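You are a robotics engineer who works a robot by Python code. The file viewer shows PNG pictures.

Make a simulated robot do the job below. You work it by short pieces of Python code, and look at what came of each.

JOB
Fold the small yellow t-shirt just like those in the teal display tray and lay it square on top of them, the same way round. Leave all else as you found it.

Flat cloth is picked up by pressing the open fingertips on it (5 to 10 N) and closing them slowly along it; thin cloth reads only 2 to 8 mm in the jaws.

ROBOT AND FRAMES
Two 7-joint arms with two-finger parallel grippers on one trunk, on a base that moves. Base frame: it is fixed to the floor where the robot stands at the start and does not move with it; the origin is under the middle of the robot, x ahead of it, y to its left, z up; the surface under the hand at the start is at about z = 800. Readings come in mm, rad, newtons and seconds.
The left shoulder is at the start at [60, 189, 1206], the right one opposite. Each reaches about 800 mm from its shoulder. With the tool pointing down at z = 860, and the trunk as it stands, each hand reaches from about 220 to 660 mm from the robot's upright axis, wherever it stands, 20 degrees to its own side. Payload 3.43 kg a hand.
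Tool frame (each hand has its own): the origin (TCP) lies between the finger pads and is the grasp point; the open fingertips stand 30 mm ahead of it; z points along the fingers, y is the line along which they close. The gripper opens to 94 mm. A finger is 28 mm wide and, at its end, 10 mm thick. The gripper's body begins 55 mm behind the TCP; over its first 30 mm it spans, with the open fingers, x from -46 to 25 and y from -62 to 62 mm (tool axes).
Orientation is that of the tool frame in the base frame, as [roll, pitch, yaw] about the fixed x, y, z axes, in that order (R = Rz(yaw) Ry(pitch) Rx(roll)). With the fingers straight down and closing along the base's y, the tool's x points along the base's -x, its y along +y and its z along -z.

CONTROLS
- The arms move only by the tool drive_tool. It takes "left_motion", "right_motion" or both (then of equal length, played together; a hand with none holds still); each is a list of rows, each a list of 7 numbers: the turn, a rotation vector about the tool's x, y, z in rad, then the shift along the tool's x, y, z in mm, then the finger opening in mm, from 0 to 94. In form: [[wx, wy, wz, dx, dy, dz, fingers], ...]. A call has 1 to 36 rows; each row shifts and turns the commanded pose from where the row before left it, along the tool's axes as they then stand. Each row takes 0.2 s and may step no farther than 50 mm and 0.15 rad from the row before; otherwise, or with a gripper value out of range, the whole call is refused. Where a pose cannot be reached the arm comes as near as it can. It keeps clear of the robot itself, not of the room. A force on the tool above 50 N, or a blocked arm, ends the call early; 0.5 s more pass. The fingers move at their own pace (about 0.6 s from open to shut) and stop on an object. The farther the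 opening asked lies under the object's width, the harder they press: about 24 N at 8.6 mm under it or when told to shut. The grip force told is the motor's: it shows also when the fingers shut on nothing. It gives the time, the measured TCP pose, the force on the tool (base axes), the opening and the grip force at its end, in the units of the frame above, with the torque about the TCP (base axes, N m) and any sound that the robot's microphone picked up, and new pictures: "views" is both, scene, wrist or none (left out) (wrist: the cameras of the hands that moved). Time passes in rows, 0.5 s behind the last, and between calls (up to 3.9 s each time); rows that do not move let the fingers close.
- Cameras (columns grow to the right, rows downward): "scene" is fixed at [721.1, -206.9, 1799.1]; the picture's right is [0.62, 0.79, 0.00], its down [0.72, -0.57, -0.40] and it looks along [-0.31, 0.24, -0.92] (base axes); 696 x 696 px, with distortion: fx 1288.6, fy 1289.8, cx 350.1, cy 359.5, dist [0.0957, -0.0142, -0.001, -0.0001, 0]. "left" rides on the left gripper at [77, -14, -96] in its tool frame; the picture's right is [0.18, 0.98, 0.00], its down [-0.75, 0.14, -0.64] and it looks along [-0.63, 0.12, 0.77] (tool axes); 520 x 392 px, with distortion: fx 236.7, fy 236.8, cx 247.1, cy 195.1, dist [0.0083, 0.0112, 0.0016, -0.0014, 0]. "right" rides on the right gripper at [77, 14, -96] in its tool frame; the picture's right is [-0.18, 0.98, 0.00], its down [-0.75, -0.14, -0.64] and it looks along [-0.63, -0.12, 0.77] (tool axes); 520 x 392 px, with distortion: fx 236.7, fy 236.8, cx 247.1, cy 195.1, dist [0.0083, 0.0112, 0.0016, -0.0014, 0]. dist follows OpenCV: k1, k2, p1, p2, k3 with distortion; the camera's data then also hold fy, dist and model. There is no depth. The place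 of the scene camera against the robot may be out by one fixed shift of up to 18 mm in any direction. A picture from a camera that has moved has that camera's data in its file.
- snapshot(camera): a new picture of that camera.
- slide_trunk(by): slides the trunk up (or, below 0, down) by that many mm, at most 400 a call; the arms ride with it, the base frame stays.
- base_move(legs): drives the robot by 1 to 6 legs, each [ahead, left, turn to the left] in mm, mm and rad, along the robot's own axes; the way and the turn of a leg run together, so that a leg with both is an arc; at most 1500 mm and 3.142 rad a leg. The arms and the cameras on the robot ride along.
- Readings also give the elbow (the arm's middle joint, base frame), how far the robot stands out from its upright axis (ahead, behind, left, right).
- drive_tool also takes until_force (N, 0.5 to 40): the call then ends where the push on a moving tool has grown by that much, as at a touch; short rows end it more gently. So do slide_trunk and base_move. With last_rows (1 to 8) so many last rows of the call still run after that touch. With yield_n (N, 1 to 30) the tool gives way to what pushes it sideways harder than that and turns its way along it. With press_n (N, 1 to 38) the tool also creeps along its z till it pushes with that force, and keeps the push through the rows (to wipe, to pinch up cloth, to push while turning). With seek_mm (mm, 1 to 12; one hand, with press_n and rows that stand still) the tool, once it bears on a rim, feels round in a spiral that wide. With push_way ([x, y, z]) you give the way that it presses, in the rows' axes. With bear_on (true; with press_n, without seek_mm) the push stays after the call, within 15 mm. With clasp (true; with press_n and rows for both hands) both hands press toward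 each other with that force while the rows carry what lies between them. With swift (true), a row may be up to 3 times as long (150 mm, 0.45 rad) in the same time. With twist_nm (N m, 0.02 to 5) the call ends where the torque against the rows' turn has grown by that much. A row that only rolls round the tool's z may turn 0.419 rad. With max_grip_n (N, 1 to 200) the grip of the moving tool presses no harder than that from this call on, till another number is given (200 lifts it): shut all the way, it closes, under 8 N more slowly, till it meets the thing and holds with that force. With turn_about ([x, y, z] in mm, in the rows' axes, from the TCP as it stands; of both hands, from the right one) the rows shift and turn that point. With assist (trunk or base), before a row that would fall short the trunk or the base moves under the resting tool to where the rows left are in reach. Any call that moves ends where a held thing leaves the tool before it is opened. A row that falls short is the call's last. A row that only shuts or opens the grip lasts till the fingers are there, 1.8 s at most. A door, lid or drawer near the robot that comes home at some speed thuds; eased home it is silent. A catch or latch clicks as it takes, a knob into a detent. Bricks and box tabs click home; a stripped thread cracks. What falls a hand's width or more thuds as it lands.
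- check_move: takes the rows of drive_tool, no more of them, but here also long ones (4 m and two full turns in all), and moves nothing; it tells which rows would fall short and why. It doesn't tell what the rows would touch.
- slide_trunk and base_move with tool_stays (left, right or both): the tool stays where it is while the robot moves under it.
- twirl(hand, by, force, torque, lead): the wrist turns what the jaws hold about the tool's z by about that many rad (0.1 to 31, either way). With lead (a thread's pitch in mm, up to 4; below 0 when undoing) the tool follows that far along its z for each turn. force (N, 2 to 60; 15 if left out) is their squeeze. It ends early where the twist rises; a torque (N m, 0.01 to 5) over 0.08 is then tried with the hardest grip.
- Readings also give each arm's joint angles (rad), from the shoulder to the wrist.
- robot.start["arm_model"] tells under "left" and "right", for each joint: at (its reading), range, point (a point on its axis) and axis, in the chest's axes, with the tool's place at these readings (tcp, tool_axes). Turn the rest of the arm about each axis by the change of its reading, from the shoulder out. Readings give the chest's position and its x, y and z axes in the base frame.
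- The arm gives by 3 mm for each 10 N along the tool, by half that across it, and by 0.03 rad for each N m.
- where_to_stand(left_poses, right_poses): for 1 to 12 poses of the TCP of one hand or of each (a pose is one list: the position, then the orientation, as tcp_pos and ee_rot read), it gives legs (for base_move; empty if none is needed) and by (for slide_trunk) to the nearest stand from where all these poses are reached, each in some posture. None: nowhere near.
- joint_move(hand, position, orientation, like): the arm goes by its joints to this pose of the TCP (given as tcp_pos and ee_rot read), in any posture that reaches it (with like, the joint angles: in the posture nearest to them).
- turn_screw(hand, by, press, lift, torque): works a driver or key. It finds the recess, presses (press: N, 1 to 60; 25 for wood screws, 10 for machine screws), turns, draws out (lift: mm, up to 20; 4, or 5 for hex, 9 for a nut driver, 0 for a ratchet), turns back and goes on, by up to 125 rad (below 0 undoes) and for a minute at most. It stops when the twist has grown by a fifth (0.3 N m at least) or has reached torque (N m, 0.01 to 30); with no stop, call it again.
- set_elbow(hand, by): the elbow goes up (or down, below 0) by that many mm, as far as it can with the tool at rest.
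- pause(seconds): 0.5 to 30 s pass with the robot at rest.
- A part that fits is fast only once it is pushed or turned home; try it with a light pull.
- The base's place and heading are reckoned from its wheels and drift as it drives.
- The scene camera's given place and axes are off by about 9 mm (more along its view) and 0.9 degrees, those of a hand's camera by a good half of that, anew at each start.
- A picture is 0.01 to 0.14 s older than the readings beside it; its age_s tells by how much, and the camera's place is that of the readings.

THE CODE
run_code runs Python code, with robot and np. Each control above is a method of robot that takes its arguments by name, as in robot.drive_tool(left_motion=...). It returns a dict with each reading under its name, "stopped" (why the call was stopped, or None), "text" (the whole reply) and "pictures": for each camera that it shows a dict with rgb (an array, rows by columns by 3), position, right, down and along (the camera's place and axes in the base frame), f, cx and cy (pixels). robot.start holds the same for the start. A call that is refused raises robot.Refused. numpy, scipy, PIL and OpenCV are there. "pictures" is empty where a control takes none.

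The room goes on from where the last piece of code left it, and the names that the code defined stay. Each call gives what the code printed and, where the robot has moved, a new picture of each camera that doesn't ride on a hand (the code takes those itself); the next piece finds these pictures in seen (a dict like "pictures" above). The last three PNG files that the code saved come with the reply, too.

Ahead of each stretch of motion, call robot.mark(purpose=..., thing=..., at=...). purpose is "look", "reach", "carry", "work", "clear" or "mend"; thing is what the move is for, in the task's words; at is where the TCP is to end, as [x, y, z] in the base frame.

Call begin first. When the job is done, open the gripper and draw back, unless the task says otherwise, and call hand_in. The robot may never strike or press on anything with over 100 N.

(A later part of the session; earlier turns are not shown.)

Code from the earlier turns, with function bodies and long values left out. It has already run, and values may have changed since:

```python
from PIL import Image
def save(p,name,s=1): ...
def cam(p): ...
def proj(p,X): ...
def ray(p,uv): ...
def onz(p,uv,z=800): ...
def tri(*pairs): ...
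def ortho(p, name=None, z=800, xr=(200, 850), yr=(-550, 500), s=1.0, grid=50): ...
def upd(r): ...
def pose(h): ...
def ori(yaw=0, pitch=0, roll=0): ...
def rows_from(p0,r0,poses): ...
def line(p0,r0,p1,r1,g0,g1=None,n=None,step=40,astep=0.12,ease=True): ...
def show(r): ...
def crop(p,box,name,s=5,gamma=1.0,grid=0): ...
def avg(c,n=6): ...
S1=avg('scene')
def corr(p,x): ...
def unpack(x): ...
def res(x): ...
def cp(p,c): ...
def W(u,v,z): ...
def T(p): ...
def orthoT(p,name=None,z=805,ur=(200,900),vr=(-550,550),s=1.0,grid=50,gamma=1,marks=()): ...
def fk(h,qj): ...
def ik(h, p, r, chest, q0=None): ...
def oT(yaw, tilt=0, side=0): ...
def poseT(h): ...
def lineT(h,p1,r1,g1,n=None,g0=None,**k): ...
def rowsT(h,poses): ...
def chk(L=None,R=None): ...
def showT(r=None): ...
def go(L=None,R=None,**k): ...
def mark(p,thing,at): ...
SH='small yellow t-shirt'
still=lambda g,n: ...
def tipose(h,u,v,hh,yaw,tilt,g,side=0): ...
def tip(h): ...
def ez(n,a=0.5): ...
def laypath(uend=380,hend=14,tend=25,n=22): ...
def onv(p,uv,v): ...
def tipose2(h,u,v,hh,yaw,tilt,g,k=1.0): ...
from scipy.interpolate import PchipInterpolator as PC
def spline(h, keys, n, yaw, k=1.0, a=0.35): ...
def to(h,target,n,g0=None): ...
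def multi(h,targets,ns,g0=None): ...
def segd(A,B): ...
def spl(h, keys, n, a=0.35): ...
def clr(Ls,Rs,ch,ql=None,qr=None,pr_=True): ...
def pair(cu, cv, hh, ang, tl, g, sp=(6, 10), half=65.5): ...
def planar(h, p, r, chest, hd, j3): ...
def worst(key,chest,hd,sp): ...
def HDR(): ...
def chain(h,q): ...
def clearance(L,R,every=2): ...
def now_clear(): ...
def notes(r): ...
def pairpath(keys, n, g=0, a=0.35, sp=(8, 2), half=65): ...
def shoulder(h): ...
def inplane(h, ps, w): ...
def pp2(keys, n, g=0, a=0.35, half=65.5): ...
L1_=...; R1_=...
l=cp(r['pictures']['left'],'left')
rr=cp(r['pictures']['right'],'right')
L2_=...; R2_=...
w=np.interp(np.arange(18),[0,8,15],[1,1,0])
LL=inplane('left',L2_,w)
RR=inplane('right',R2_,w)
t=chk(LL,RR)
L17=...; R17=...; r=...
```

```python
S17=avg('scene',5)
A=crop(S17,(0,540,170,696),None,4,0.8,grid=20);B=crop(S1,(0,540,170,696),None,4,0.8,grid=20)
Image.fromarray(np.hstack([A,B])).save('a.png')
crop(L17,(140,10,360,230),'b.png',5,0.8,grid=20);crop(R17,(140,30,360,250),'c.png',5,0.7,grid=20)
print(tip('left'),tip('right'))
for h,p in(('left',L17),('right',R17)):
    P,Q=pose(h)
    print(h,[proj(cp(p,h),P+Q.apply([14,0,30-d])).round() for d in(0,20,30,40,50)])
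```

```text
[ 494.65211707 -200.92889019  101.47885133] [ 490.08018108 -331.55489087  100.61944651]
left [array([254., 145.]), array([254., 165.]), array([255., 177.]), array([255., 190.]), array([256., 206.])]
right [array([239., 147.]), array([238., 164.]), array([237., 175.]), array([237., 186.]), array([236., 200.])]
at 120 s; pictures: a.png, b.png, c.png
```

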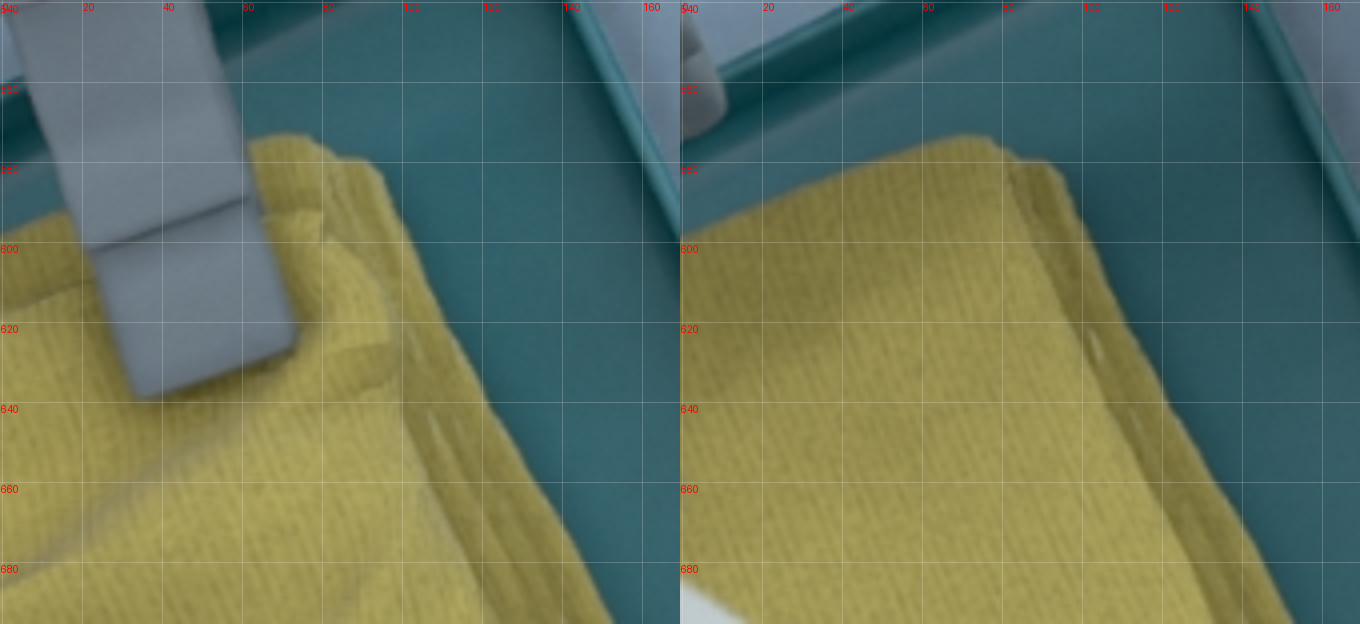

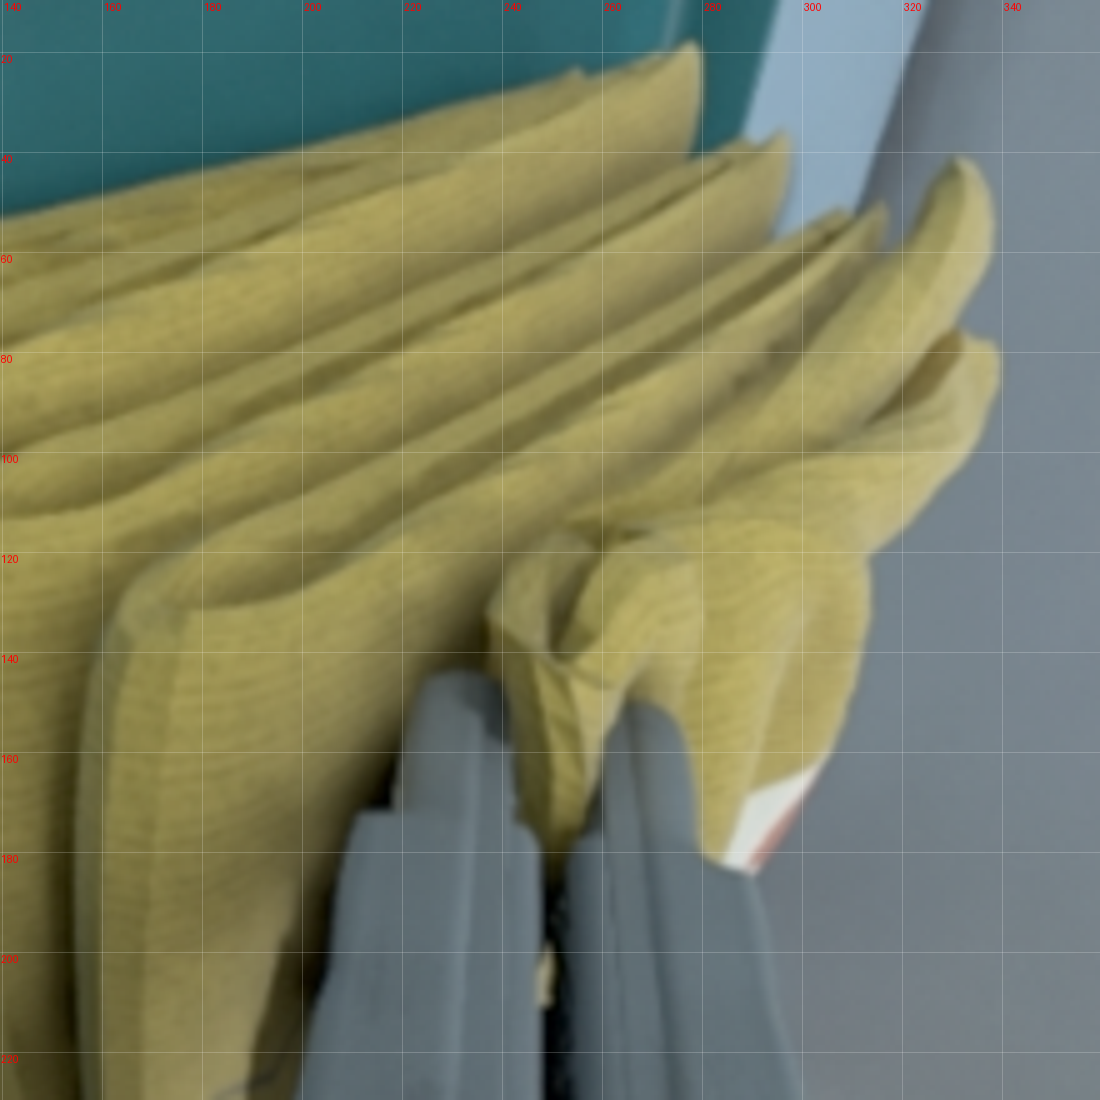

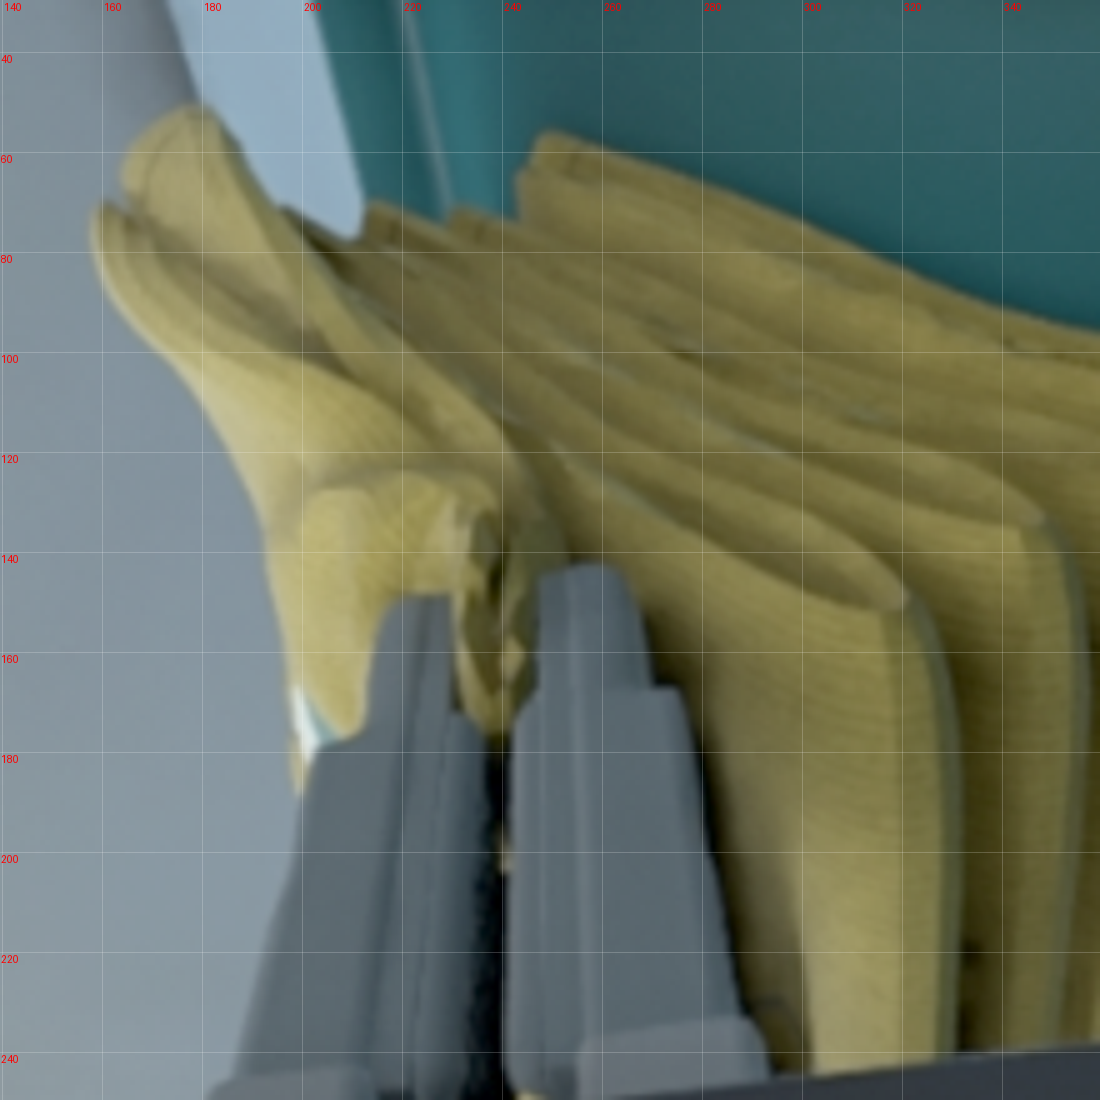

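```python
def onzT(p,uv,z): return T(onz(p,uv,z)).round()
l=cp(L17,'left');rr=cp(R17,'right');s=cp(S17,'scene')
print('cams',T(l['position']).round(),T(rr['position']).round())
for n,p,uv,zs in[('L stack top shoulder',l,(316,50),(868,874)),('L my hem corner',l,(332,41),(878,884,890)),('L my shoulder',l,(337,78),(888,894,900)),('L stack near corner',l,(165,130),(870,876)),
  ('R stack top shoulder',rr,(196,71),(872,878)),('R my hem corner',rr,(178,51),(882,888,894)),('R my shoulder',rr,(160,70),(892,898,904)),('R stack near corner',rr,(320,149),(874,880))]:
    print(n,[onzT(p,uv,z) for z in zs])
print('scene my fold',onzT(s,(80,593),915),onzT(s,(5,616),913),'stack',onzT(s,(75,574),872),onzT(s,(0,598),872))
print('scene my left edge',onzT(s,(97,625),900),onzT(s,(120,695),900),'stack',onzT(s,(105,640),876),onzT(s,(133,695),876))
```

```text
cams [ 394. -103.  940.] [ 374. -416.  953.]
L stack top shoulder [array([ 677., -189.,  868.]), array([ 654., -182.,  874.])]
L my hem corner [array([ 689., -180.,  878.]), array([ 661., -172.,  884.]), array([ 632., -165.,  890.])]
L my shoulder [array([ 768., -238.,  888.]), array([ 724., -223.,  894.]), array([ 681., -207.,  900.])]
L stack near corner [array([ 457., -173.,  870.]), array([ 452., -167.,  876.])]
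R stack top shoulder [array([ 638., -363.,  872.]), array([ 618., -367.,  878.])]
R my hem corner [array([ 642., -383.,  882.]), array([ 620., -386.,  888.]), array([ 597., -389.,  894.])]
R my shoulder [array([ 717., -361.,  892.]), array([ 684., -367.,  898.]), array([ 650., -372.,  904.])]
R stack near corner [array([ 457., -344.,  874.]), array([ 451., -350.,  880.])]
scene my fold [ 482. -171.  915.] [ 470. -223.  913.] stack [ 454. -172.  872.] [ 444. -227.  872.]
scene my left edge [ 504. -171.  900.] [ 555. -177.  900.] stack [ 510. -172.  876.] [ 554. -171.  876.]
at 120 s; pictures: none, as the robot has not moved
```

```python
LL,RR=pp2([(0,492.3,-266.3,101,-92,60,8,4),(1,469,-265,94,-92,60,8,4)],4,half=65.5)
t=chk(LL,RR)
if 'every row' in t:
    mark('carry',SH,RR[-1][0]);r=go(LL,RR);notes(r)
    L18=avg('left',3);R18=avg('right',3);S18=avg('scene',3)
    crop(S18,(0,540,170,696),'a.png',5,0.8,grid=20)
    crop(L18,(100,0,380,240),'b.png',4,0.8,grid=20);crop(R18,(130,20,410,260),'c.png',4,0.7,grid=20)
```

```text
left_motion 4 max step 6.9 0.005
right_motion 4 max step 6.9 0.003
every row is in reach
left [ 442.1 -194.5  908. ] z [ 0.85 -0.17 -0.5 ] y [ 0.5  -0.01  0.87] F [1.2 0.5 2.7] w 7.6 14.9 q [-0.37  0.88  0.64  1.91  0.16 -1.35 -1.43]
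right [ 444.3 -330.8  914. ] z [ 0.87  0.04 -0.5 ] y [-0.5   0.02 -0.87] F [0.7 0.2 0.5] w 8.1 24.0 q [-0.47  0.45  1.3   1.41  0.41 -1.06 -1.52]
t 121.2 stopped None chest [-57.1, -253.2, 1205.6]
165.0 ['stops so far: 1']
at 121 s; pictures: scene, a.png, b.png, c.png
```

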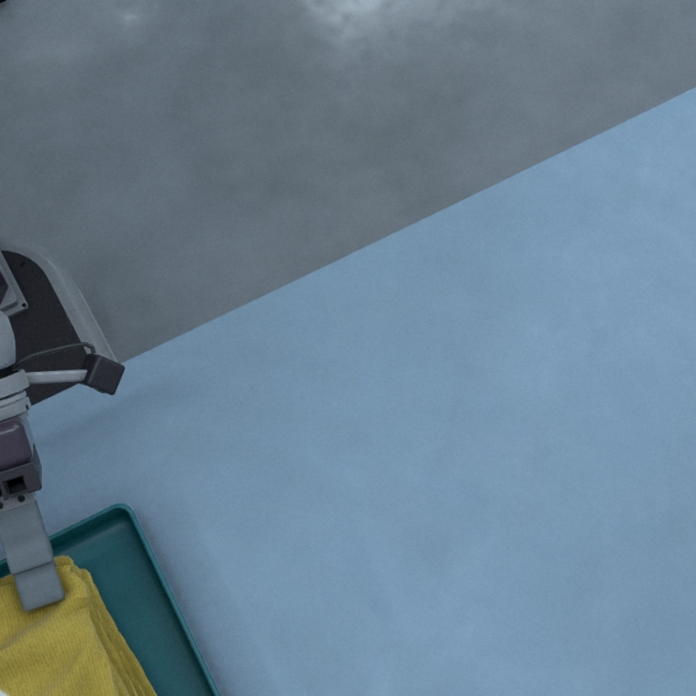

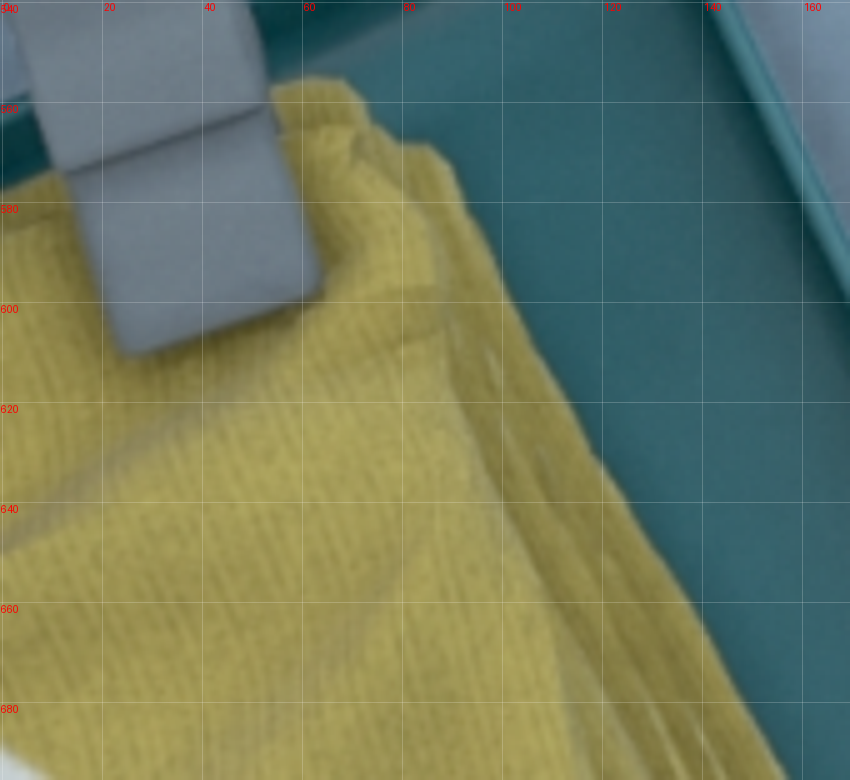

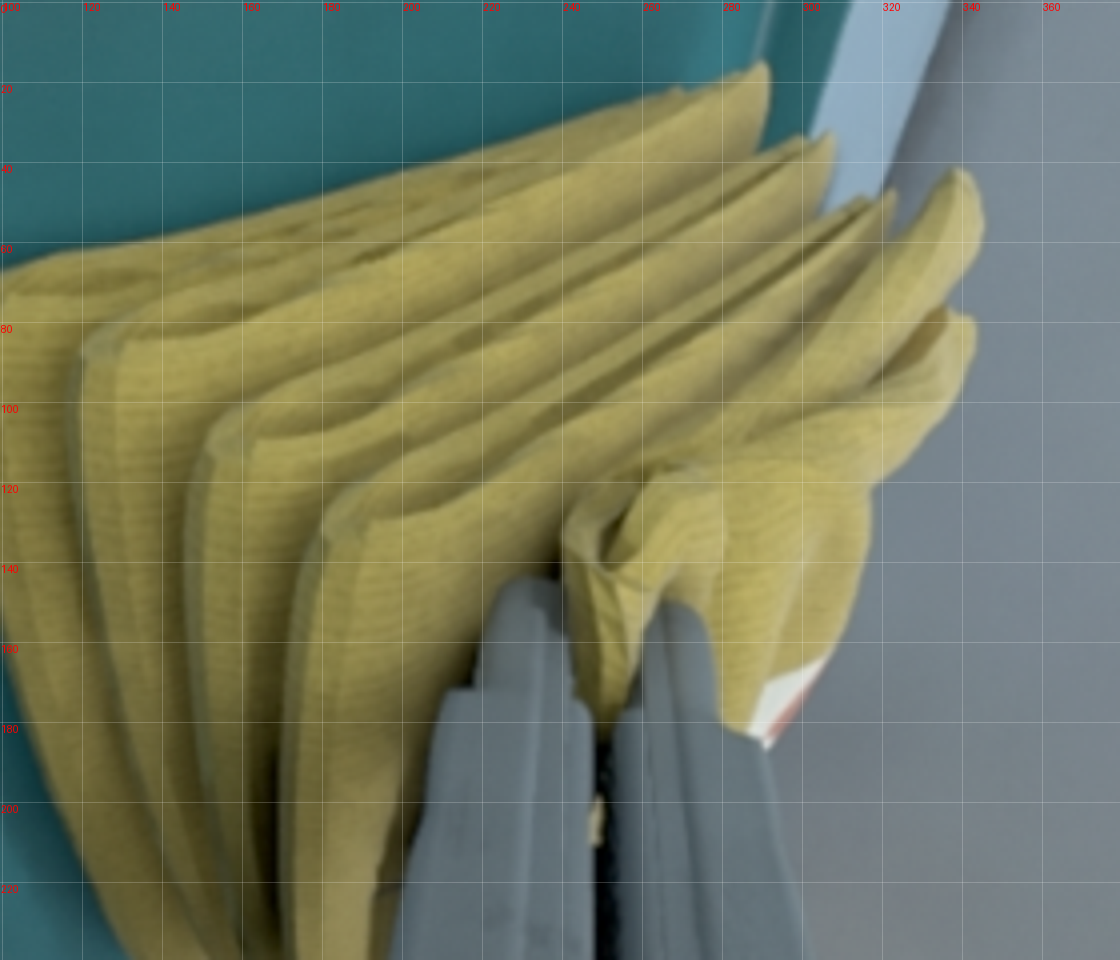

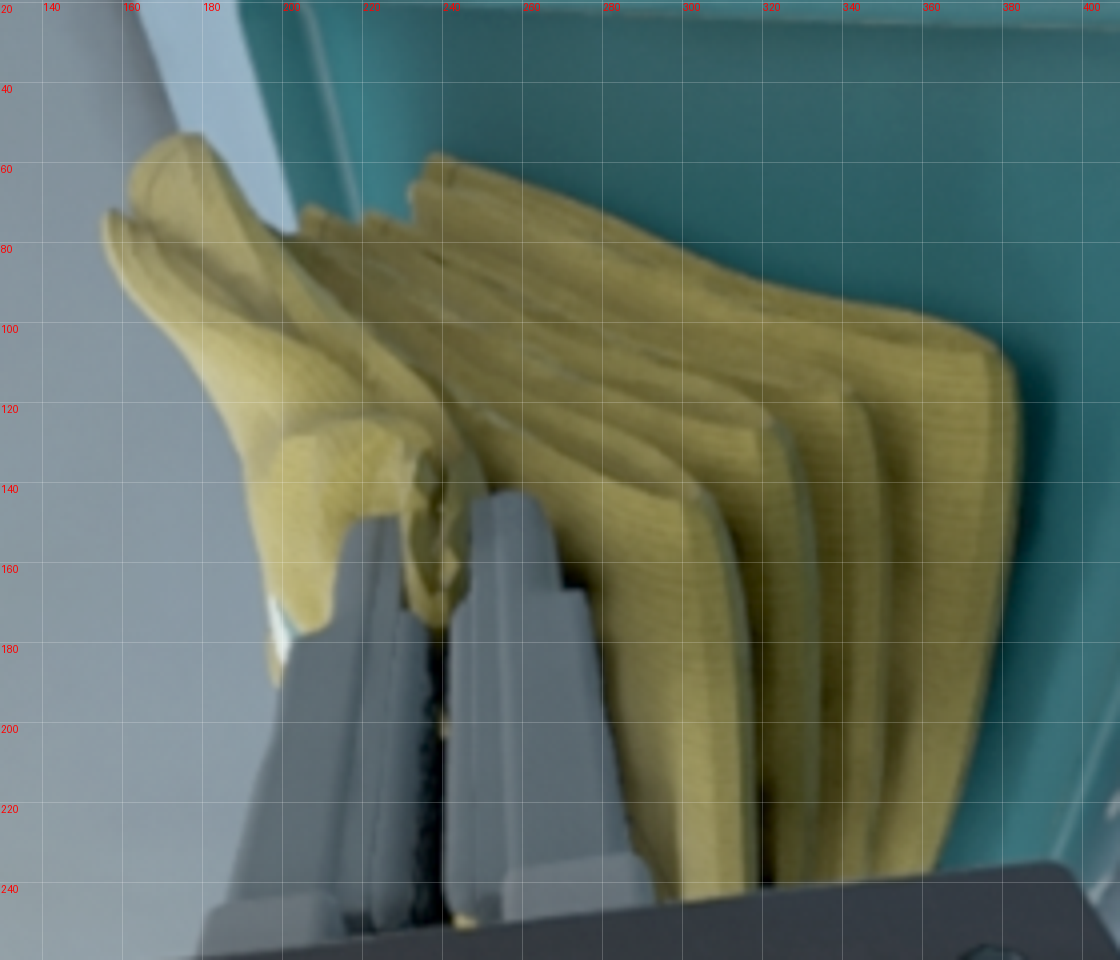

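```python
l2=cp(L18,'left');r2=cp(R18,'right');s2=cp(S18,'scene')
print('L near corner',onzT(l,(165,130),873),onzT(l2,(184,129),873))
print('L far top',onzT(l,(316,50),874),onzT(l2,(322,47),874),'L far 3rd',onzT(l,(278,18),836),onzT(l2,(290,15),836))
print('R near corner',onzT(rr,(320,149),877),onzT(r2,(303,142),877))
print('R far bottom',onzT(rr,(250,56),815),onzT(r2,(238.5,58),815))
print('scene corner',onzT(s,(76,574),872),onzT(s2,(68,556),872),'lower',onzT(s,(92,580),835),onzT(s2,(86,569),835),'side',onzT(s,(153,695),835),onzT(s2,(157,695),835))
print(tip('left'),tip('right'))
```

```text
L near corner [ 454. -170.  873.] [ 435. -167.  873.]
L far top [ 654. -182.  874.] [ 618. -173.  874.] L far 3rd [ 634. -164.  836.] [ 618. -159.  836.]
R near corner [ 454. -347.  877.] [ 436. -351.  877.]
R far bottom [ 623. -362.  815.] [ 614. -360.  815.]
scene corner [ 454. -171.  872.] [ 439. -171.  872.] lower [ 453. -166.  835.] [ 443. -166.  835.] side [ 553. -161.  835.] [ 554. -159.  835.]
[ 471.10440747 -199.66452758   94.52910325] [ 467.25969701 -329.66579597   94.32052553]
at 121 s; pictures: none, as the robot has not moved
```

```python
LL,RR=pp2([(0,469.2,-264.7,94,-92,60,8,4),(1,485,-265.3,93.5,-92,60,8,4)],4,half=65.2)
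mark('mend','folded t-shirts in the teal display tray',RR[-1][0]);r=go(LL,RR);notes(r)
S19=avg('scene',3);L19=avg('left',3);R19=avg('right',3)
A=crop(S19,(0,490,200,696),None,3,0.8,grid=20);B=crop(S1,(0,490,200,696),None,3,0.8,grid=20)
Image.fromarray(np.hstack([A,B])).save('a.png')
crop(L19,(100,0,380,240),'b.png',4,0.8,grid=20);crop(R19,(130,20,410,260),'c.png',4,0.7,grid=20)
```

```text
left [ 457.1 -194.8  907.3] z [ 0.85 -0.17 -0.5 ] y [ 0.5  -0.02  0.87] F [-2.4  0.2  3.3] w 7.6 13.9 q [-0.35  0.9   0.61  1.88  0.15 -1.3  -1.46]
right [ 458.9 -331.9  913.2] z [ 0.87  0.04 -0.5 ] y [-0.5   0.01 -0.87] F [-0.2  0.6  0.5] w 8.1 23.8 q [-0.44  0.48  1.27  1.38  0.38 -1.04 -1.54]
t 122.4 stopped None chest [-58.1, -253.2, 1205.8]
166.0 ['stops so far: 1']
at 123 s; pictures: scene, a.png, b.png, c.png
```

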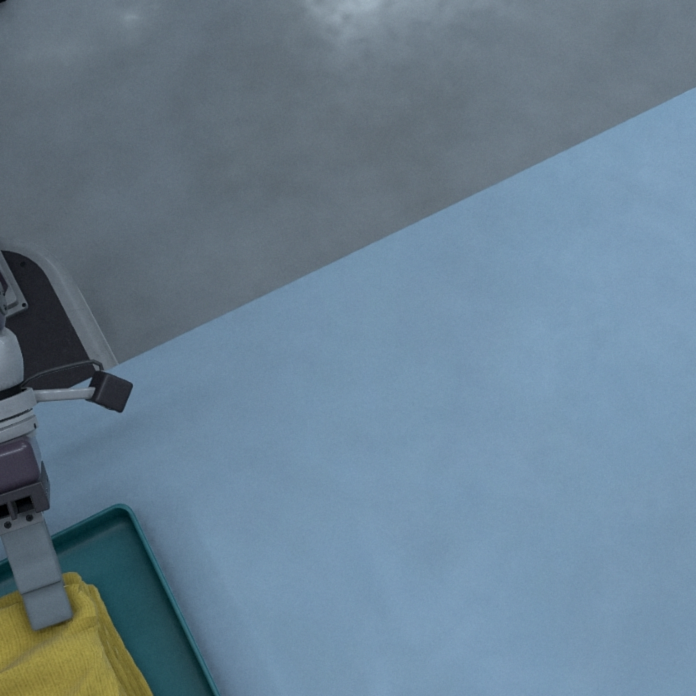

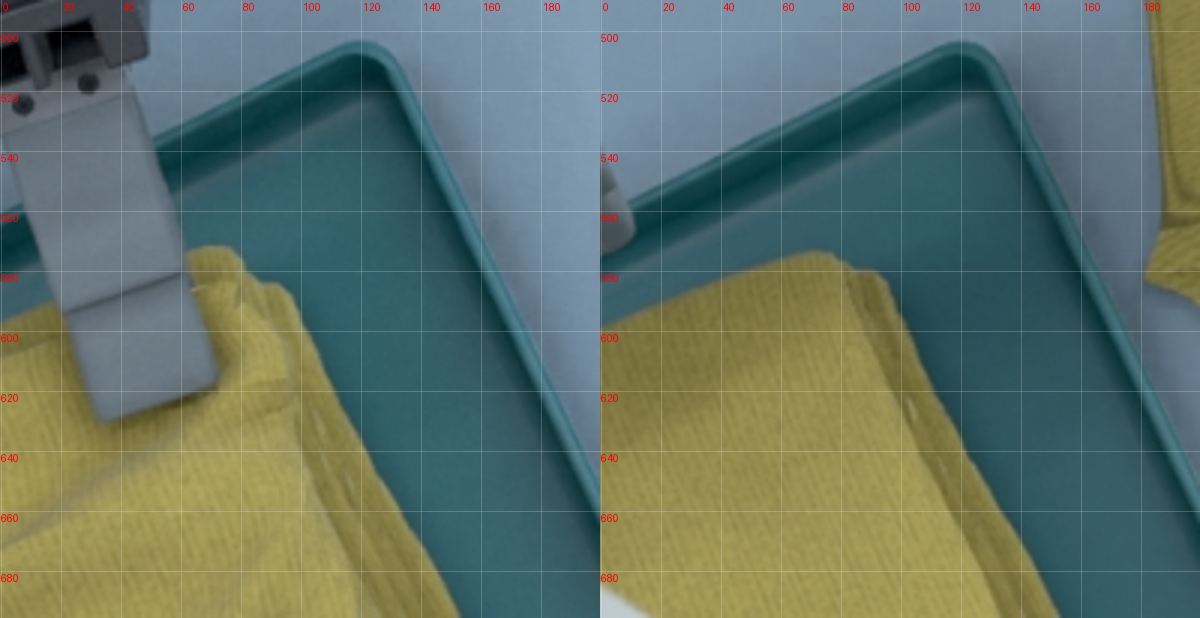

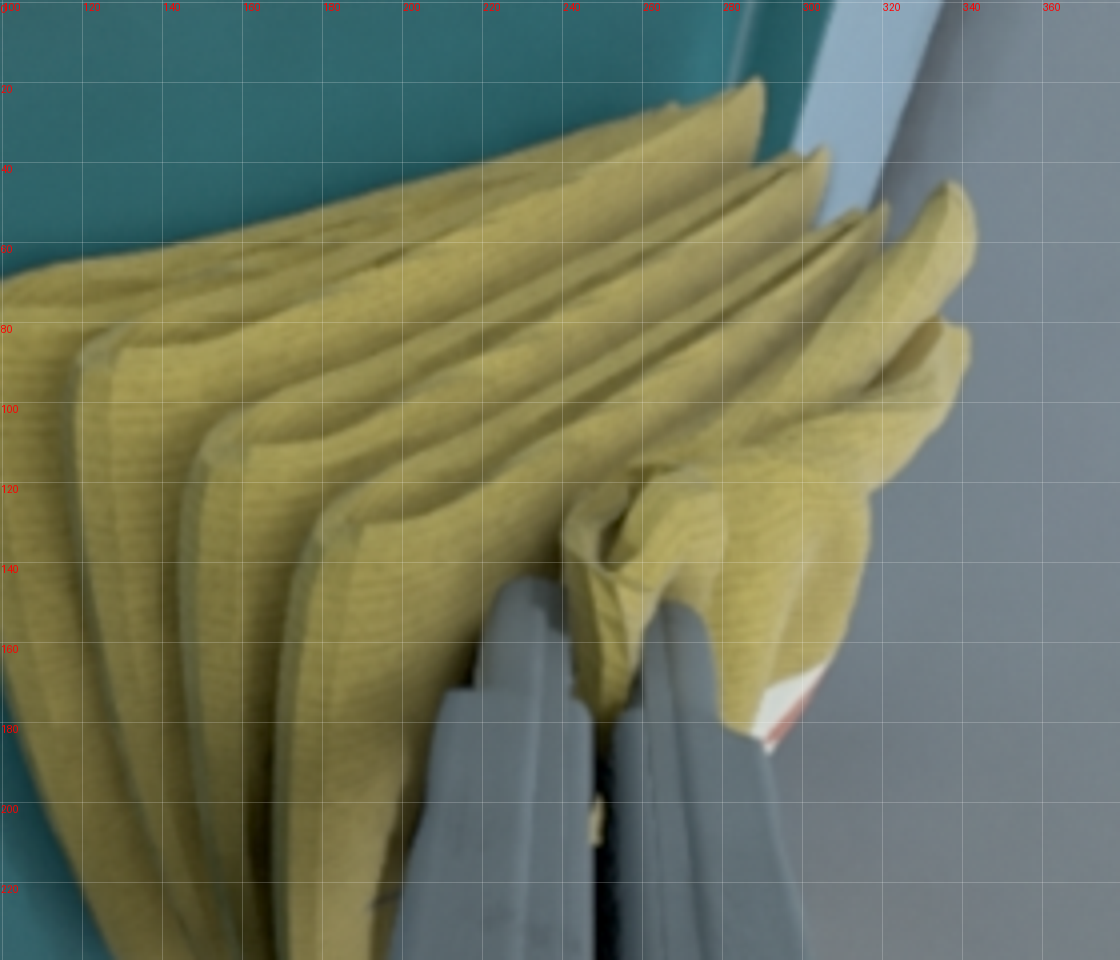

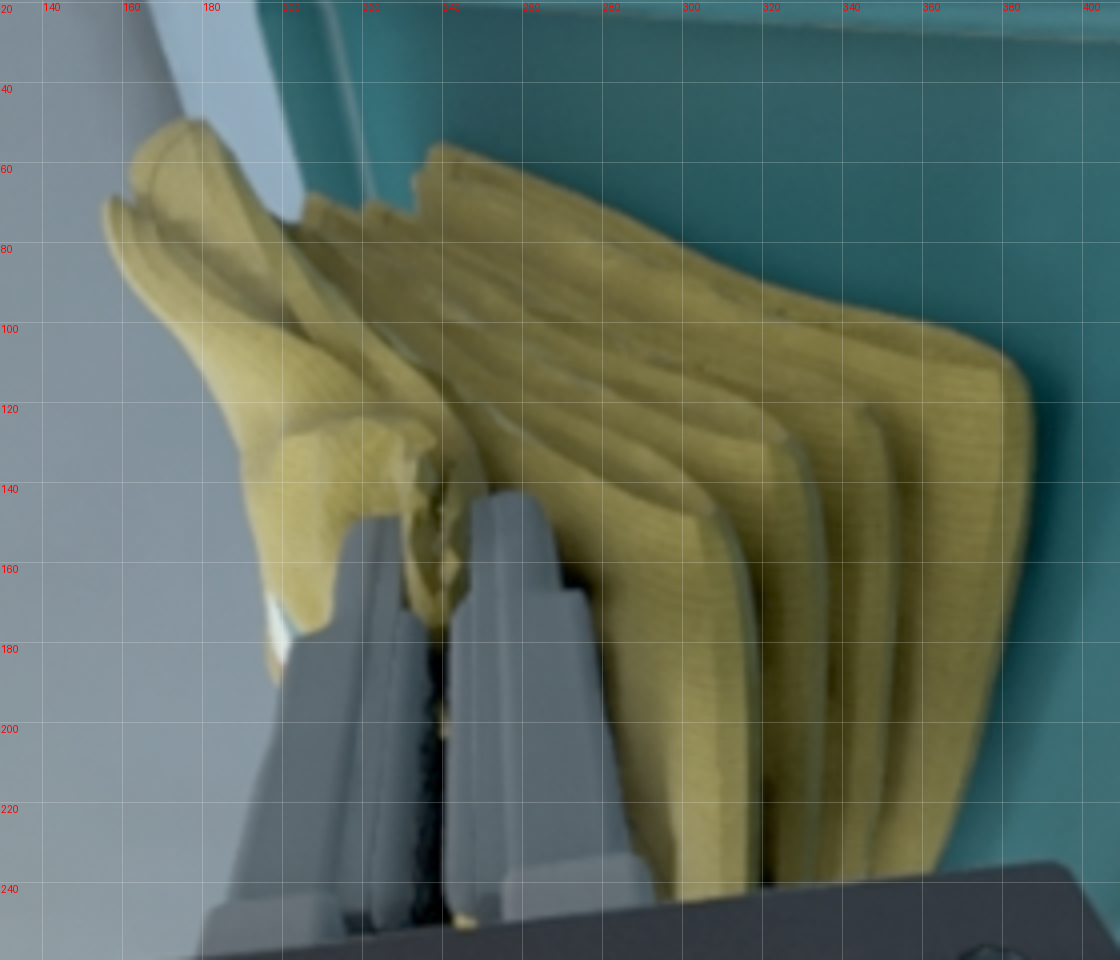

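```python
LL,RR=pp2([(0,484,-265.3,94,-92,60,8,4),(1,484,-265.3,105,-92,60,8,4),(2,476,-265,106,-92,60,8,4),(3,467,-264.7,104,-92,60,8,4)],6,half=65.5,a=0.2)
mark('carry',SH,RR[-1][0]);r=go(LL,RR);notes(r)
S20=avg('scene',3);L20=avg('left',3);R20=avg('right',3)
A=crop(S20,(0,490,200,696),None,3,0.8,grid=20);B=crop(S1,(0,490,200,696),None,3,0.8,grid=20)
Image.fromarray(np.hstack([A,B])).save('a.png')
crop(L20,(100,0,380,240),'b.png',4,0.8,grid=20);crop(R20,(130,20,410,260),'c.png',4,0.7,grid=20)
```

```text
left [ 441.1 -194.7  916.1] z [ 0.85 -0.16 -0.5 ] y [ 0.5  -0.01  0.86] F [-0.1  0.1  0.3] w 7.6 14.2 q [-0.38  0.8   0.7   1.9   0.18 -1.31 -1.44]
right [ 442.4 -331.1  923.6] z [ 0.86  0.04 -0.5 ] y [-0.51  0.02 -0.86] F [ 0.5  0.5 -0.1] w 8.1 23.8 q [-0.47  0.4   1.27  1.48  0.41 -1.05 -1.52]
t 124.1 stopped None chest [-57.1, -253.1, 1202.1]
165.0 ['stops so far: 1']
at 124 s; pictures: scene, a.png, b.png, c.png
```

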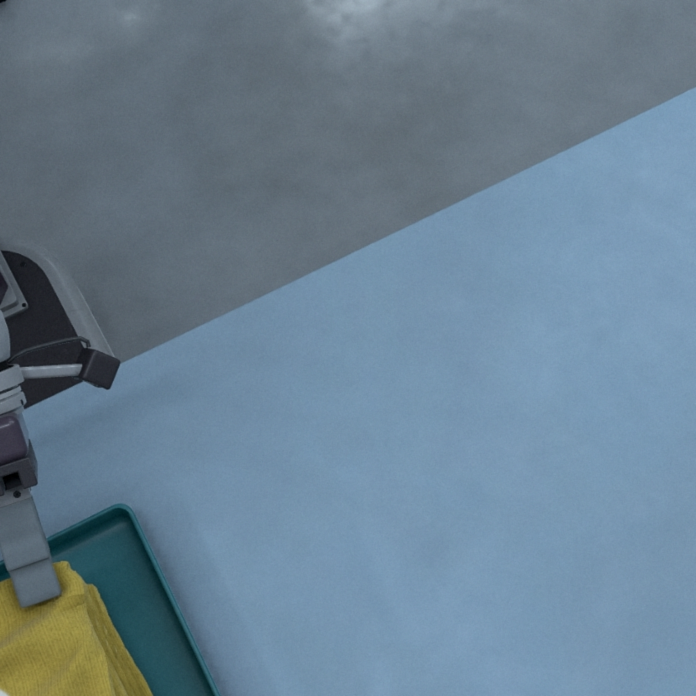

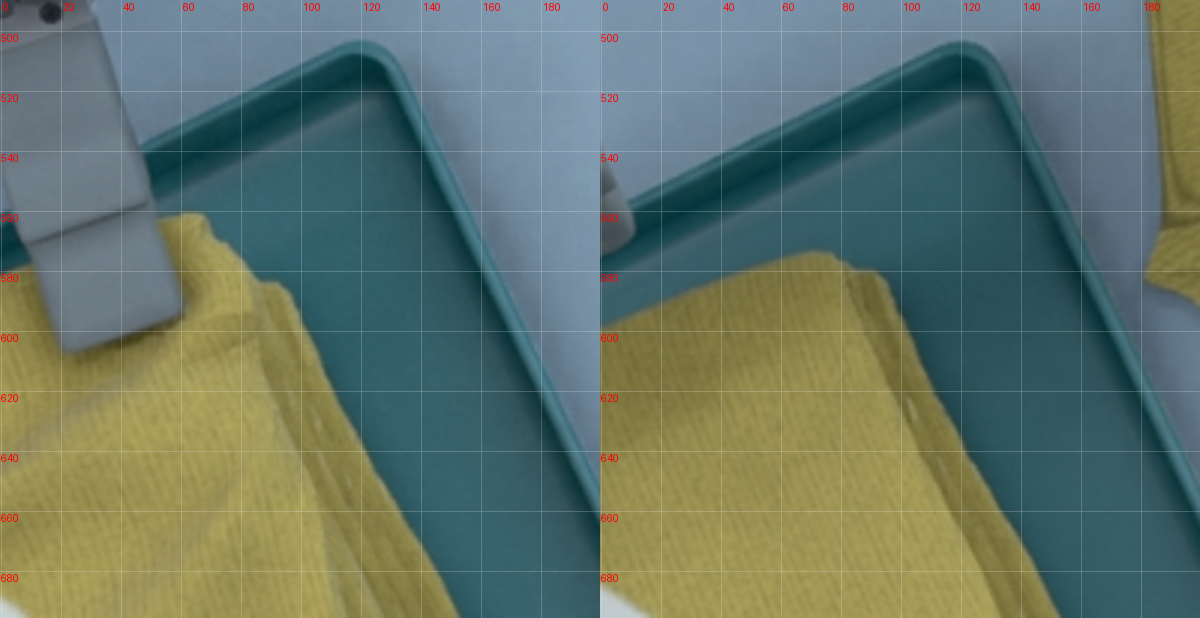

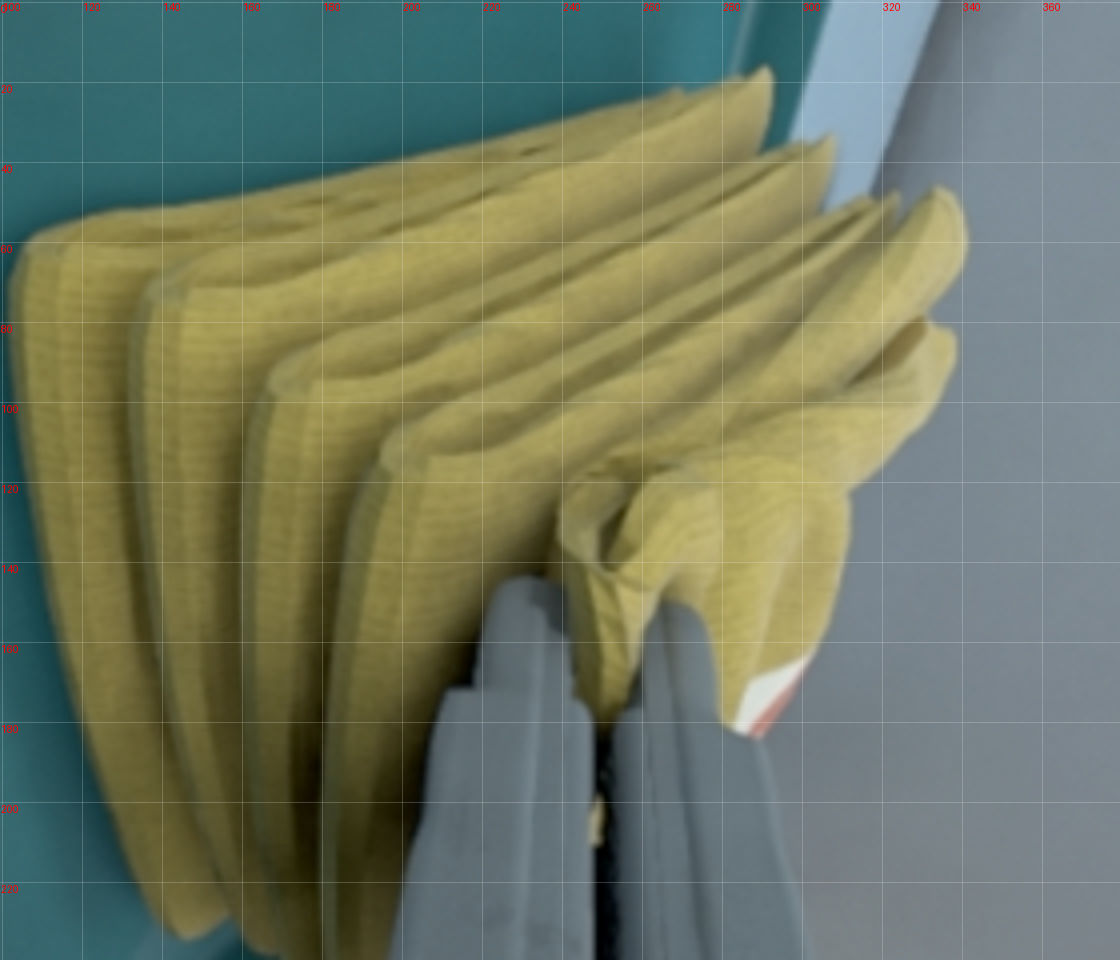

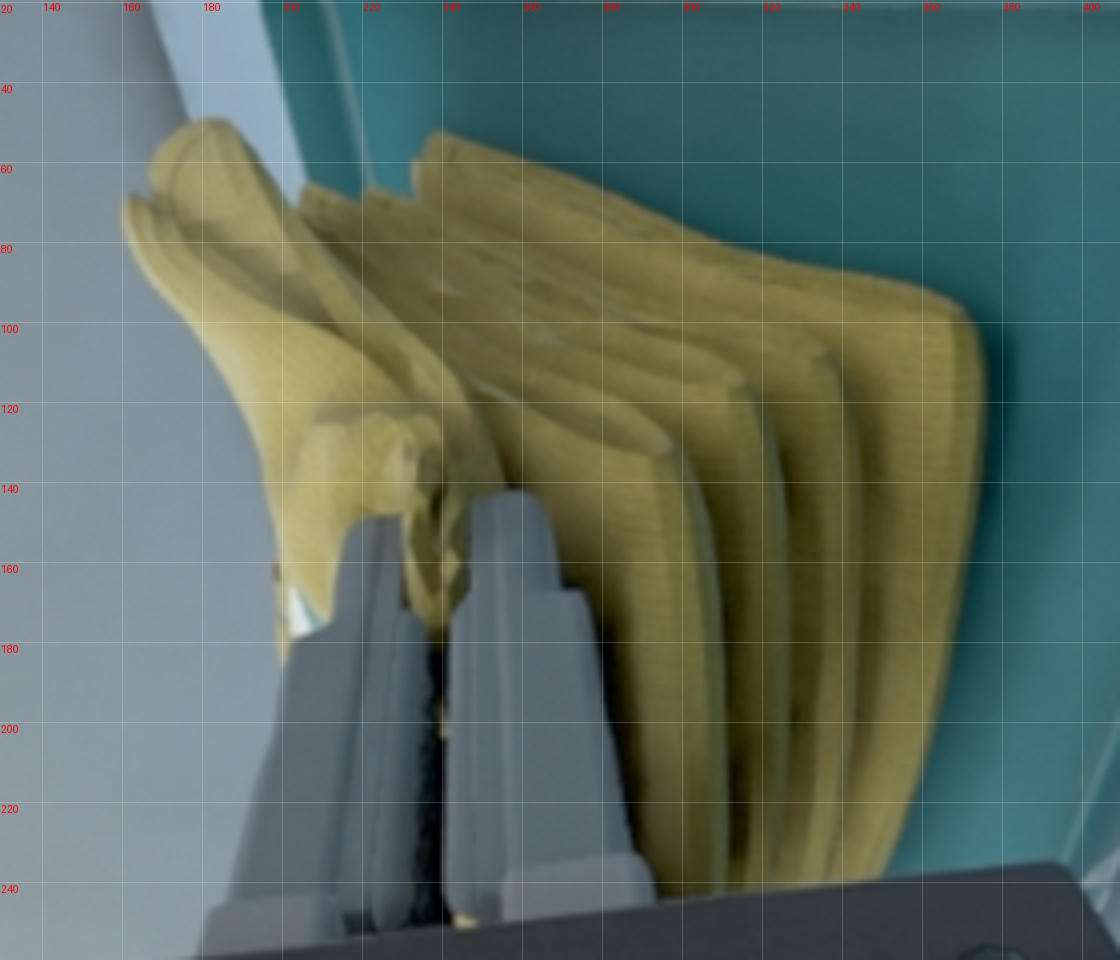

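```python
def pp3(keys,n,a=0.35):
    # keys: (s,cu,cv,height,ang,tilt,splayL,splayR,half,grip)
    K=np.array(keys,float);f=PC(K[:,0],K[:,1:]);L=[];R=[]
    for t in ez(n,a):
        k=f(K[0,0]+t*(K[-1,0]-K[0,0]));l,r=pair(*k[:5],k[8],sp=k[5:7],half=k[7]);L.append(l);R.append(r)
    return L,R
LL,RR=pp3([(0,467,-264.7,104,-92,60,8,4,65.3,8),(1,473,-265,114.5,-92,60,8,4,65.3,34),(1.4,471,-265,115,-92,60,8,4,65.3,34),(3,420,-263,115,-92,52,8,4,65.3,34),(4,400,-262,140,-92,42,8,4,70,40)],13,a=0.2)
t=chk(LL,RR);clearance(LL,RR,4)
```

```text
left_motion 13 max step 13.0 0.053
right_motion 13 max step 13.0 0.053
every row is in reach
[ 446. -195.  928.] 0 0 [-0.37  0.77  0.69  1.92  0.16 -1.28 -1.45] [-0.46  0.38  1.25  1.5   0.4  -1.04 -1.54] 165.0
[ 411. -193.  930.] 0 0 [-0.41  0.7   0.71  2.03  0.18 -1.27 -1.41] [-0.51  0.28  1.26  1.63  0.44 -1.   -1.51] 161.0
[ 382. -189.  950.] 0 0 [-0.4   0.55  0.64  2.2   0.15 -1.04 -1.38] [-0.51  0.13  1.17  1.82  0.45 -0.76 -1.52] 171.0
at 124 s; pictures: scene
```

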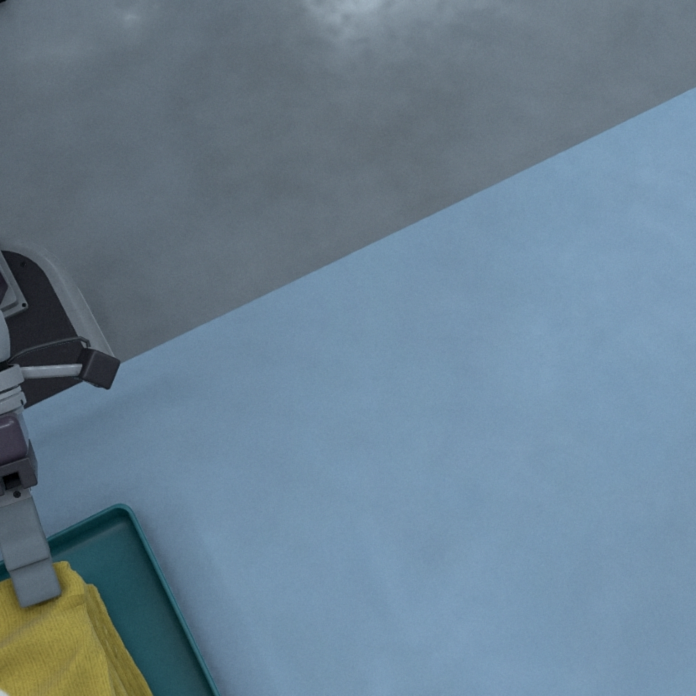

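```python
mark('clear',SH,RR[-1][0]);r=go(LL,RR);notes(r)
S21=avg('scene',3);L21=avg('left',3);R21=avg('right',3)
A=crop(S21,(0,490,200,696),None,3,0.8,grid=20);B=crop(S1,(0,490,200,696),None,3,0.8,grid=20)
Image.fromarray(np.hstack([A,B])).save('a.png')
crop(L21,(100,0,420,260),'b.png',3,0.8);crop(R21,(80,0,400,260),'c.png',3,0.7)
```

```text
left [ 379.  -187.1  960.8] z [ 0.66 -0.17 -0.73] y [ 0.74 -0.02  0.67] F [-0.4 -0.1 -0.3] w 40.5 0.1 q [-0.38  0.49  0.61  2.24  0.13 -0.94 -1.38]
right [ 380.2 -333.6  967. ] z [ 0.67  0.05 -0.74] y [-0.74  0.03 -0.67] F [0.2 0.3 0. ] w 40.0 0.1 q [-0.5   0.08  1.12  1.87  0.45 -0.68 -1.54]
t 127.2 stopped None chest [-58.1, -253.2, 1202.1]
176.0 ['stops so far: 1']
at 127 s; pictures: scene, a.png, b.png, c.png
```

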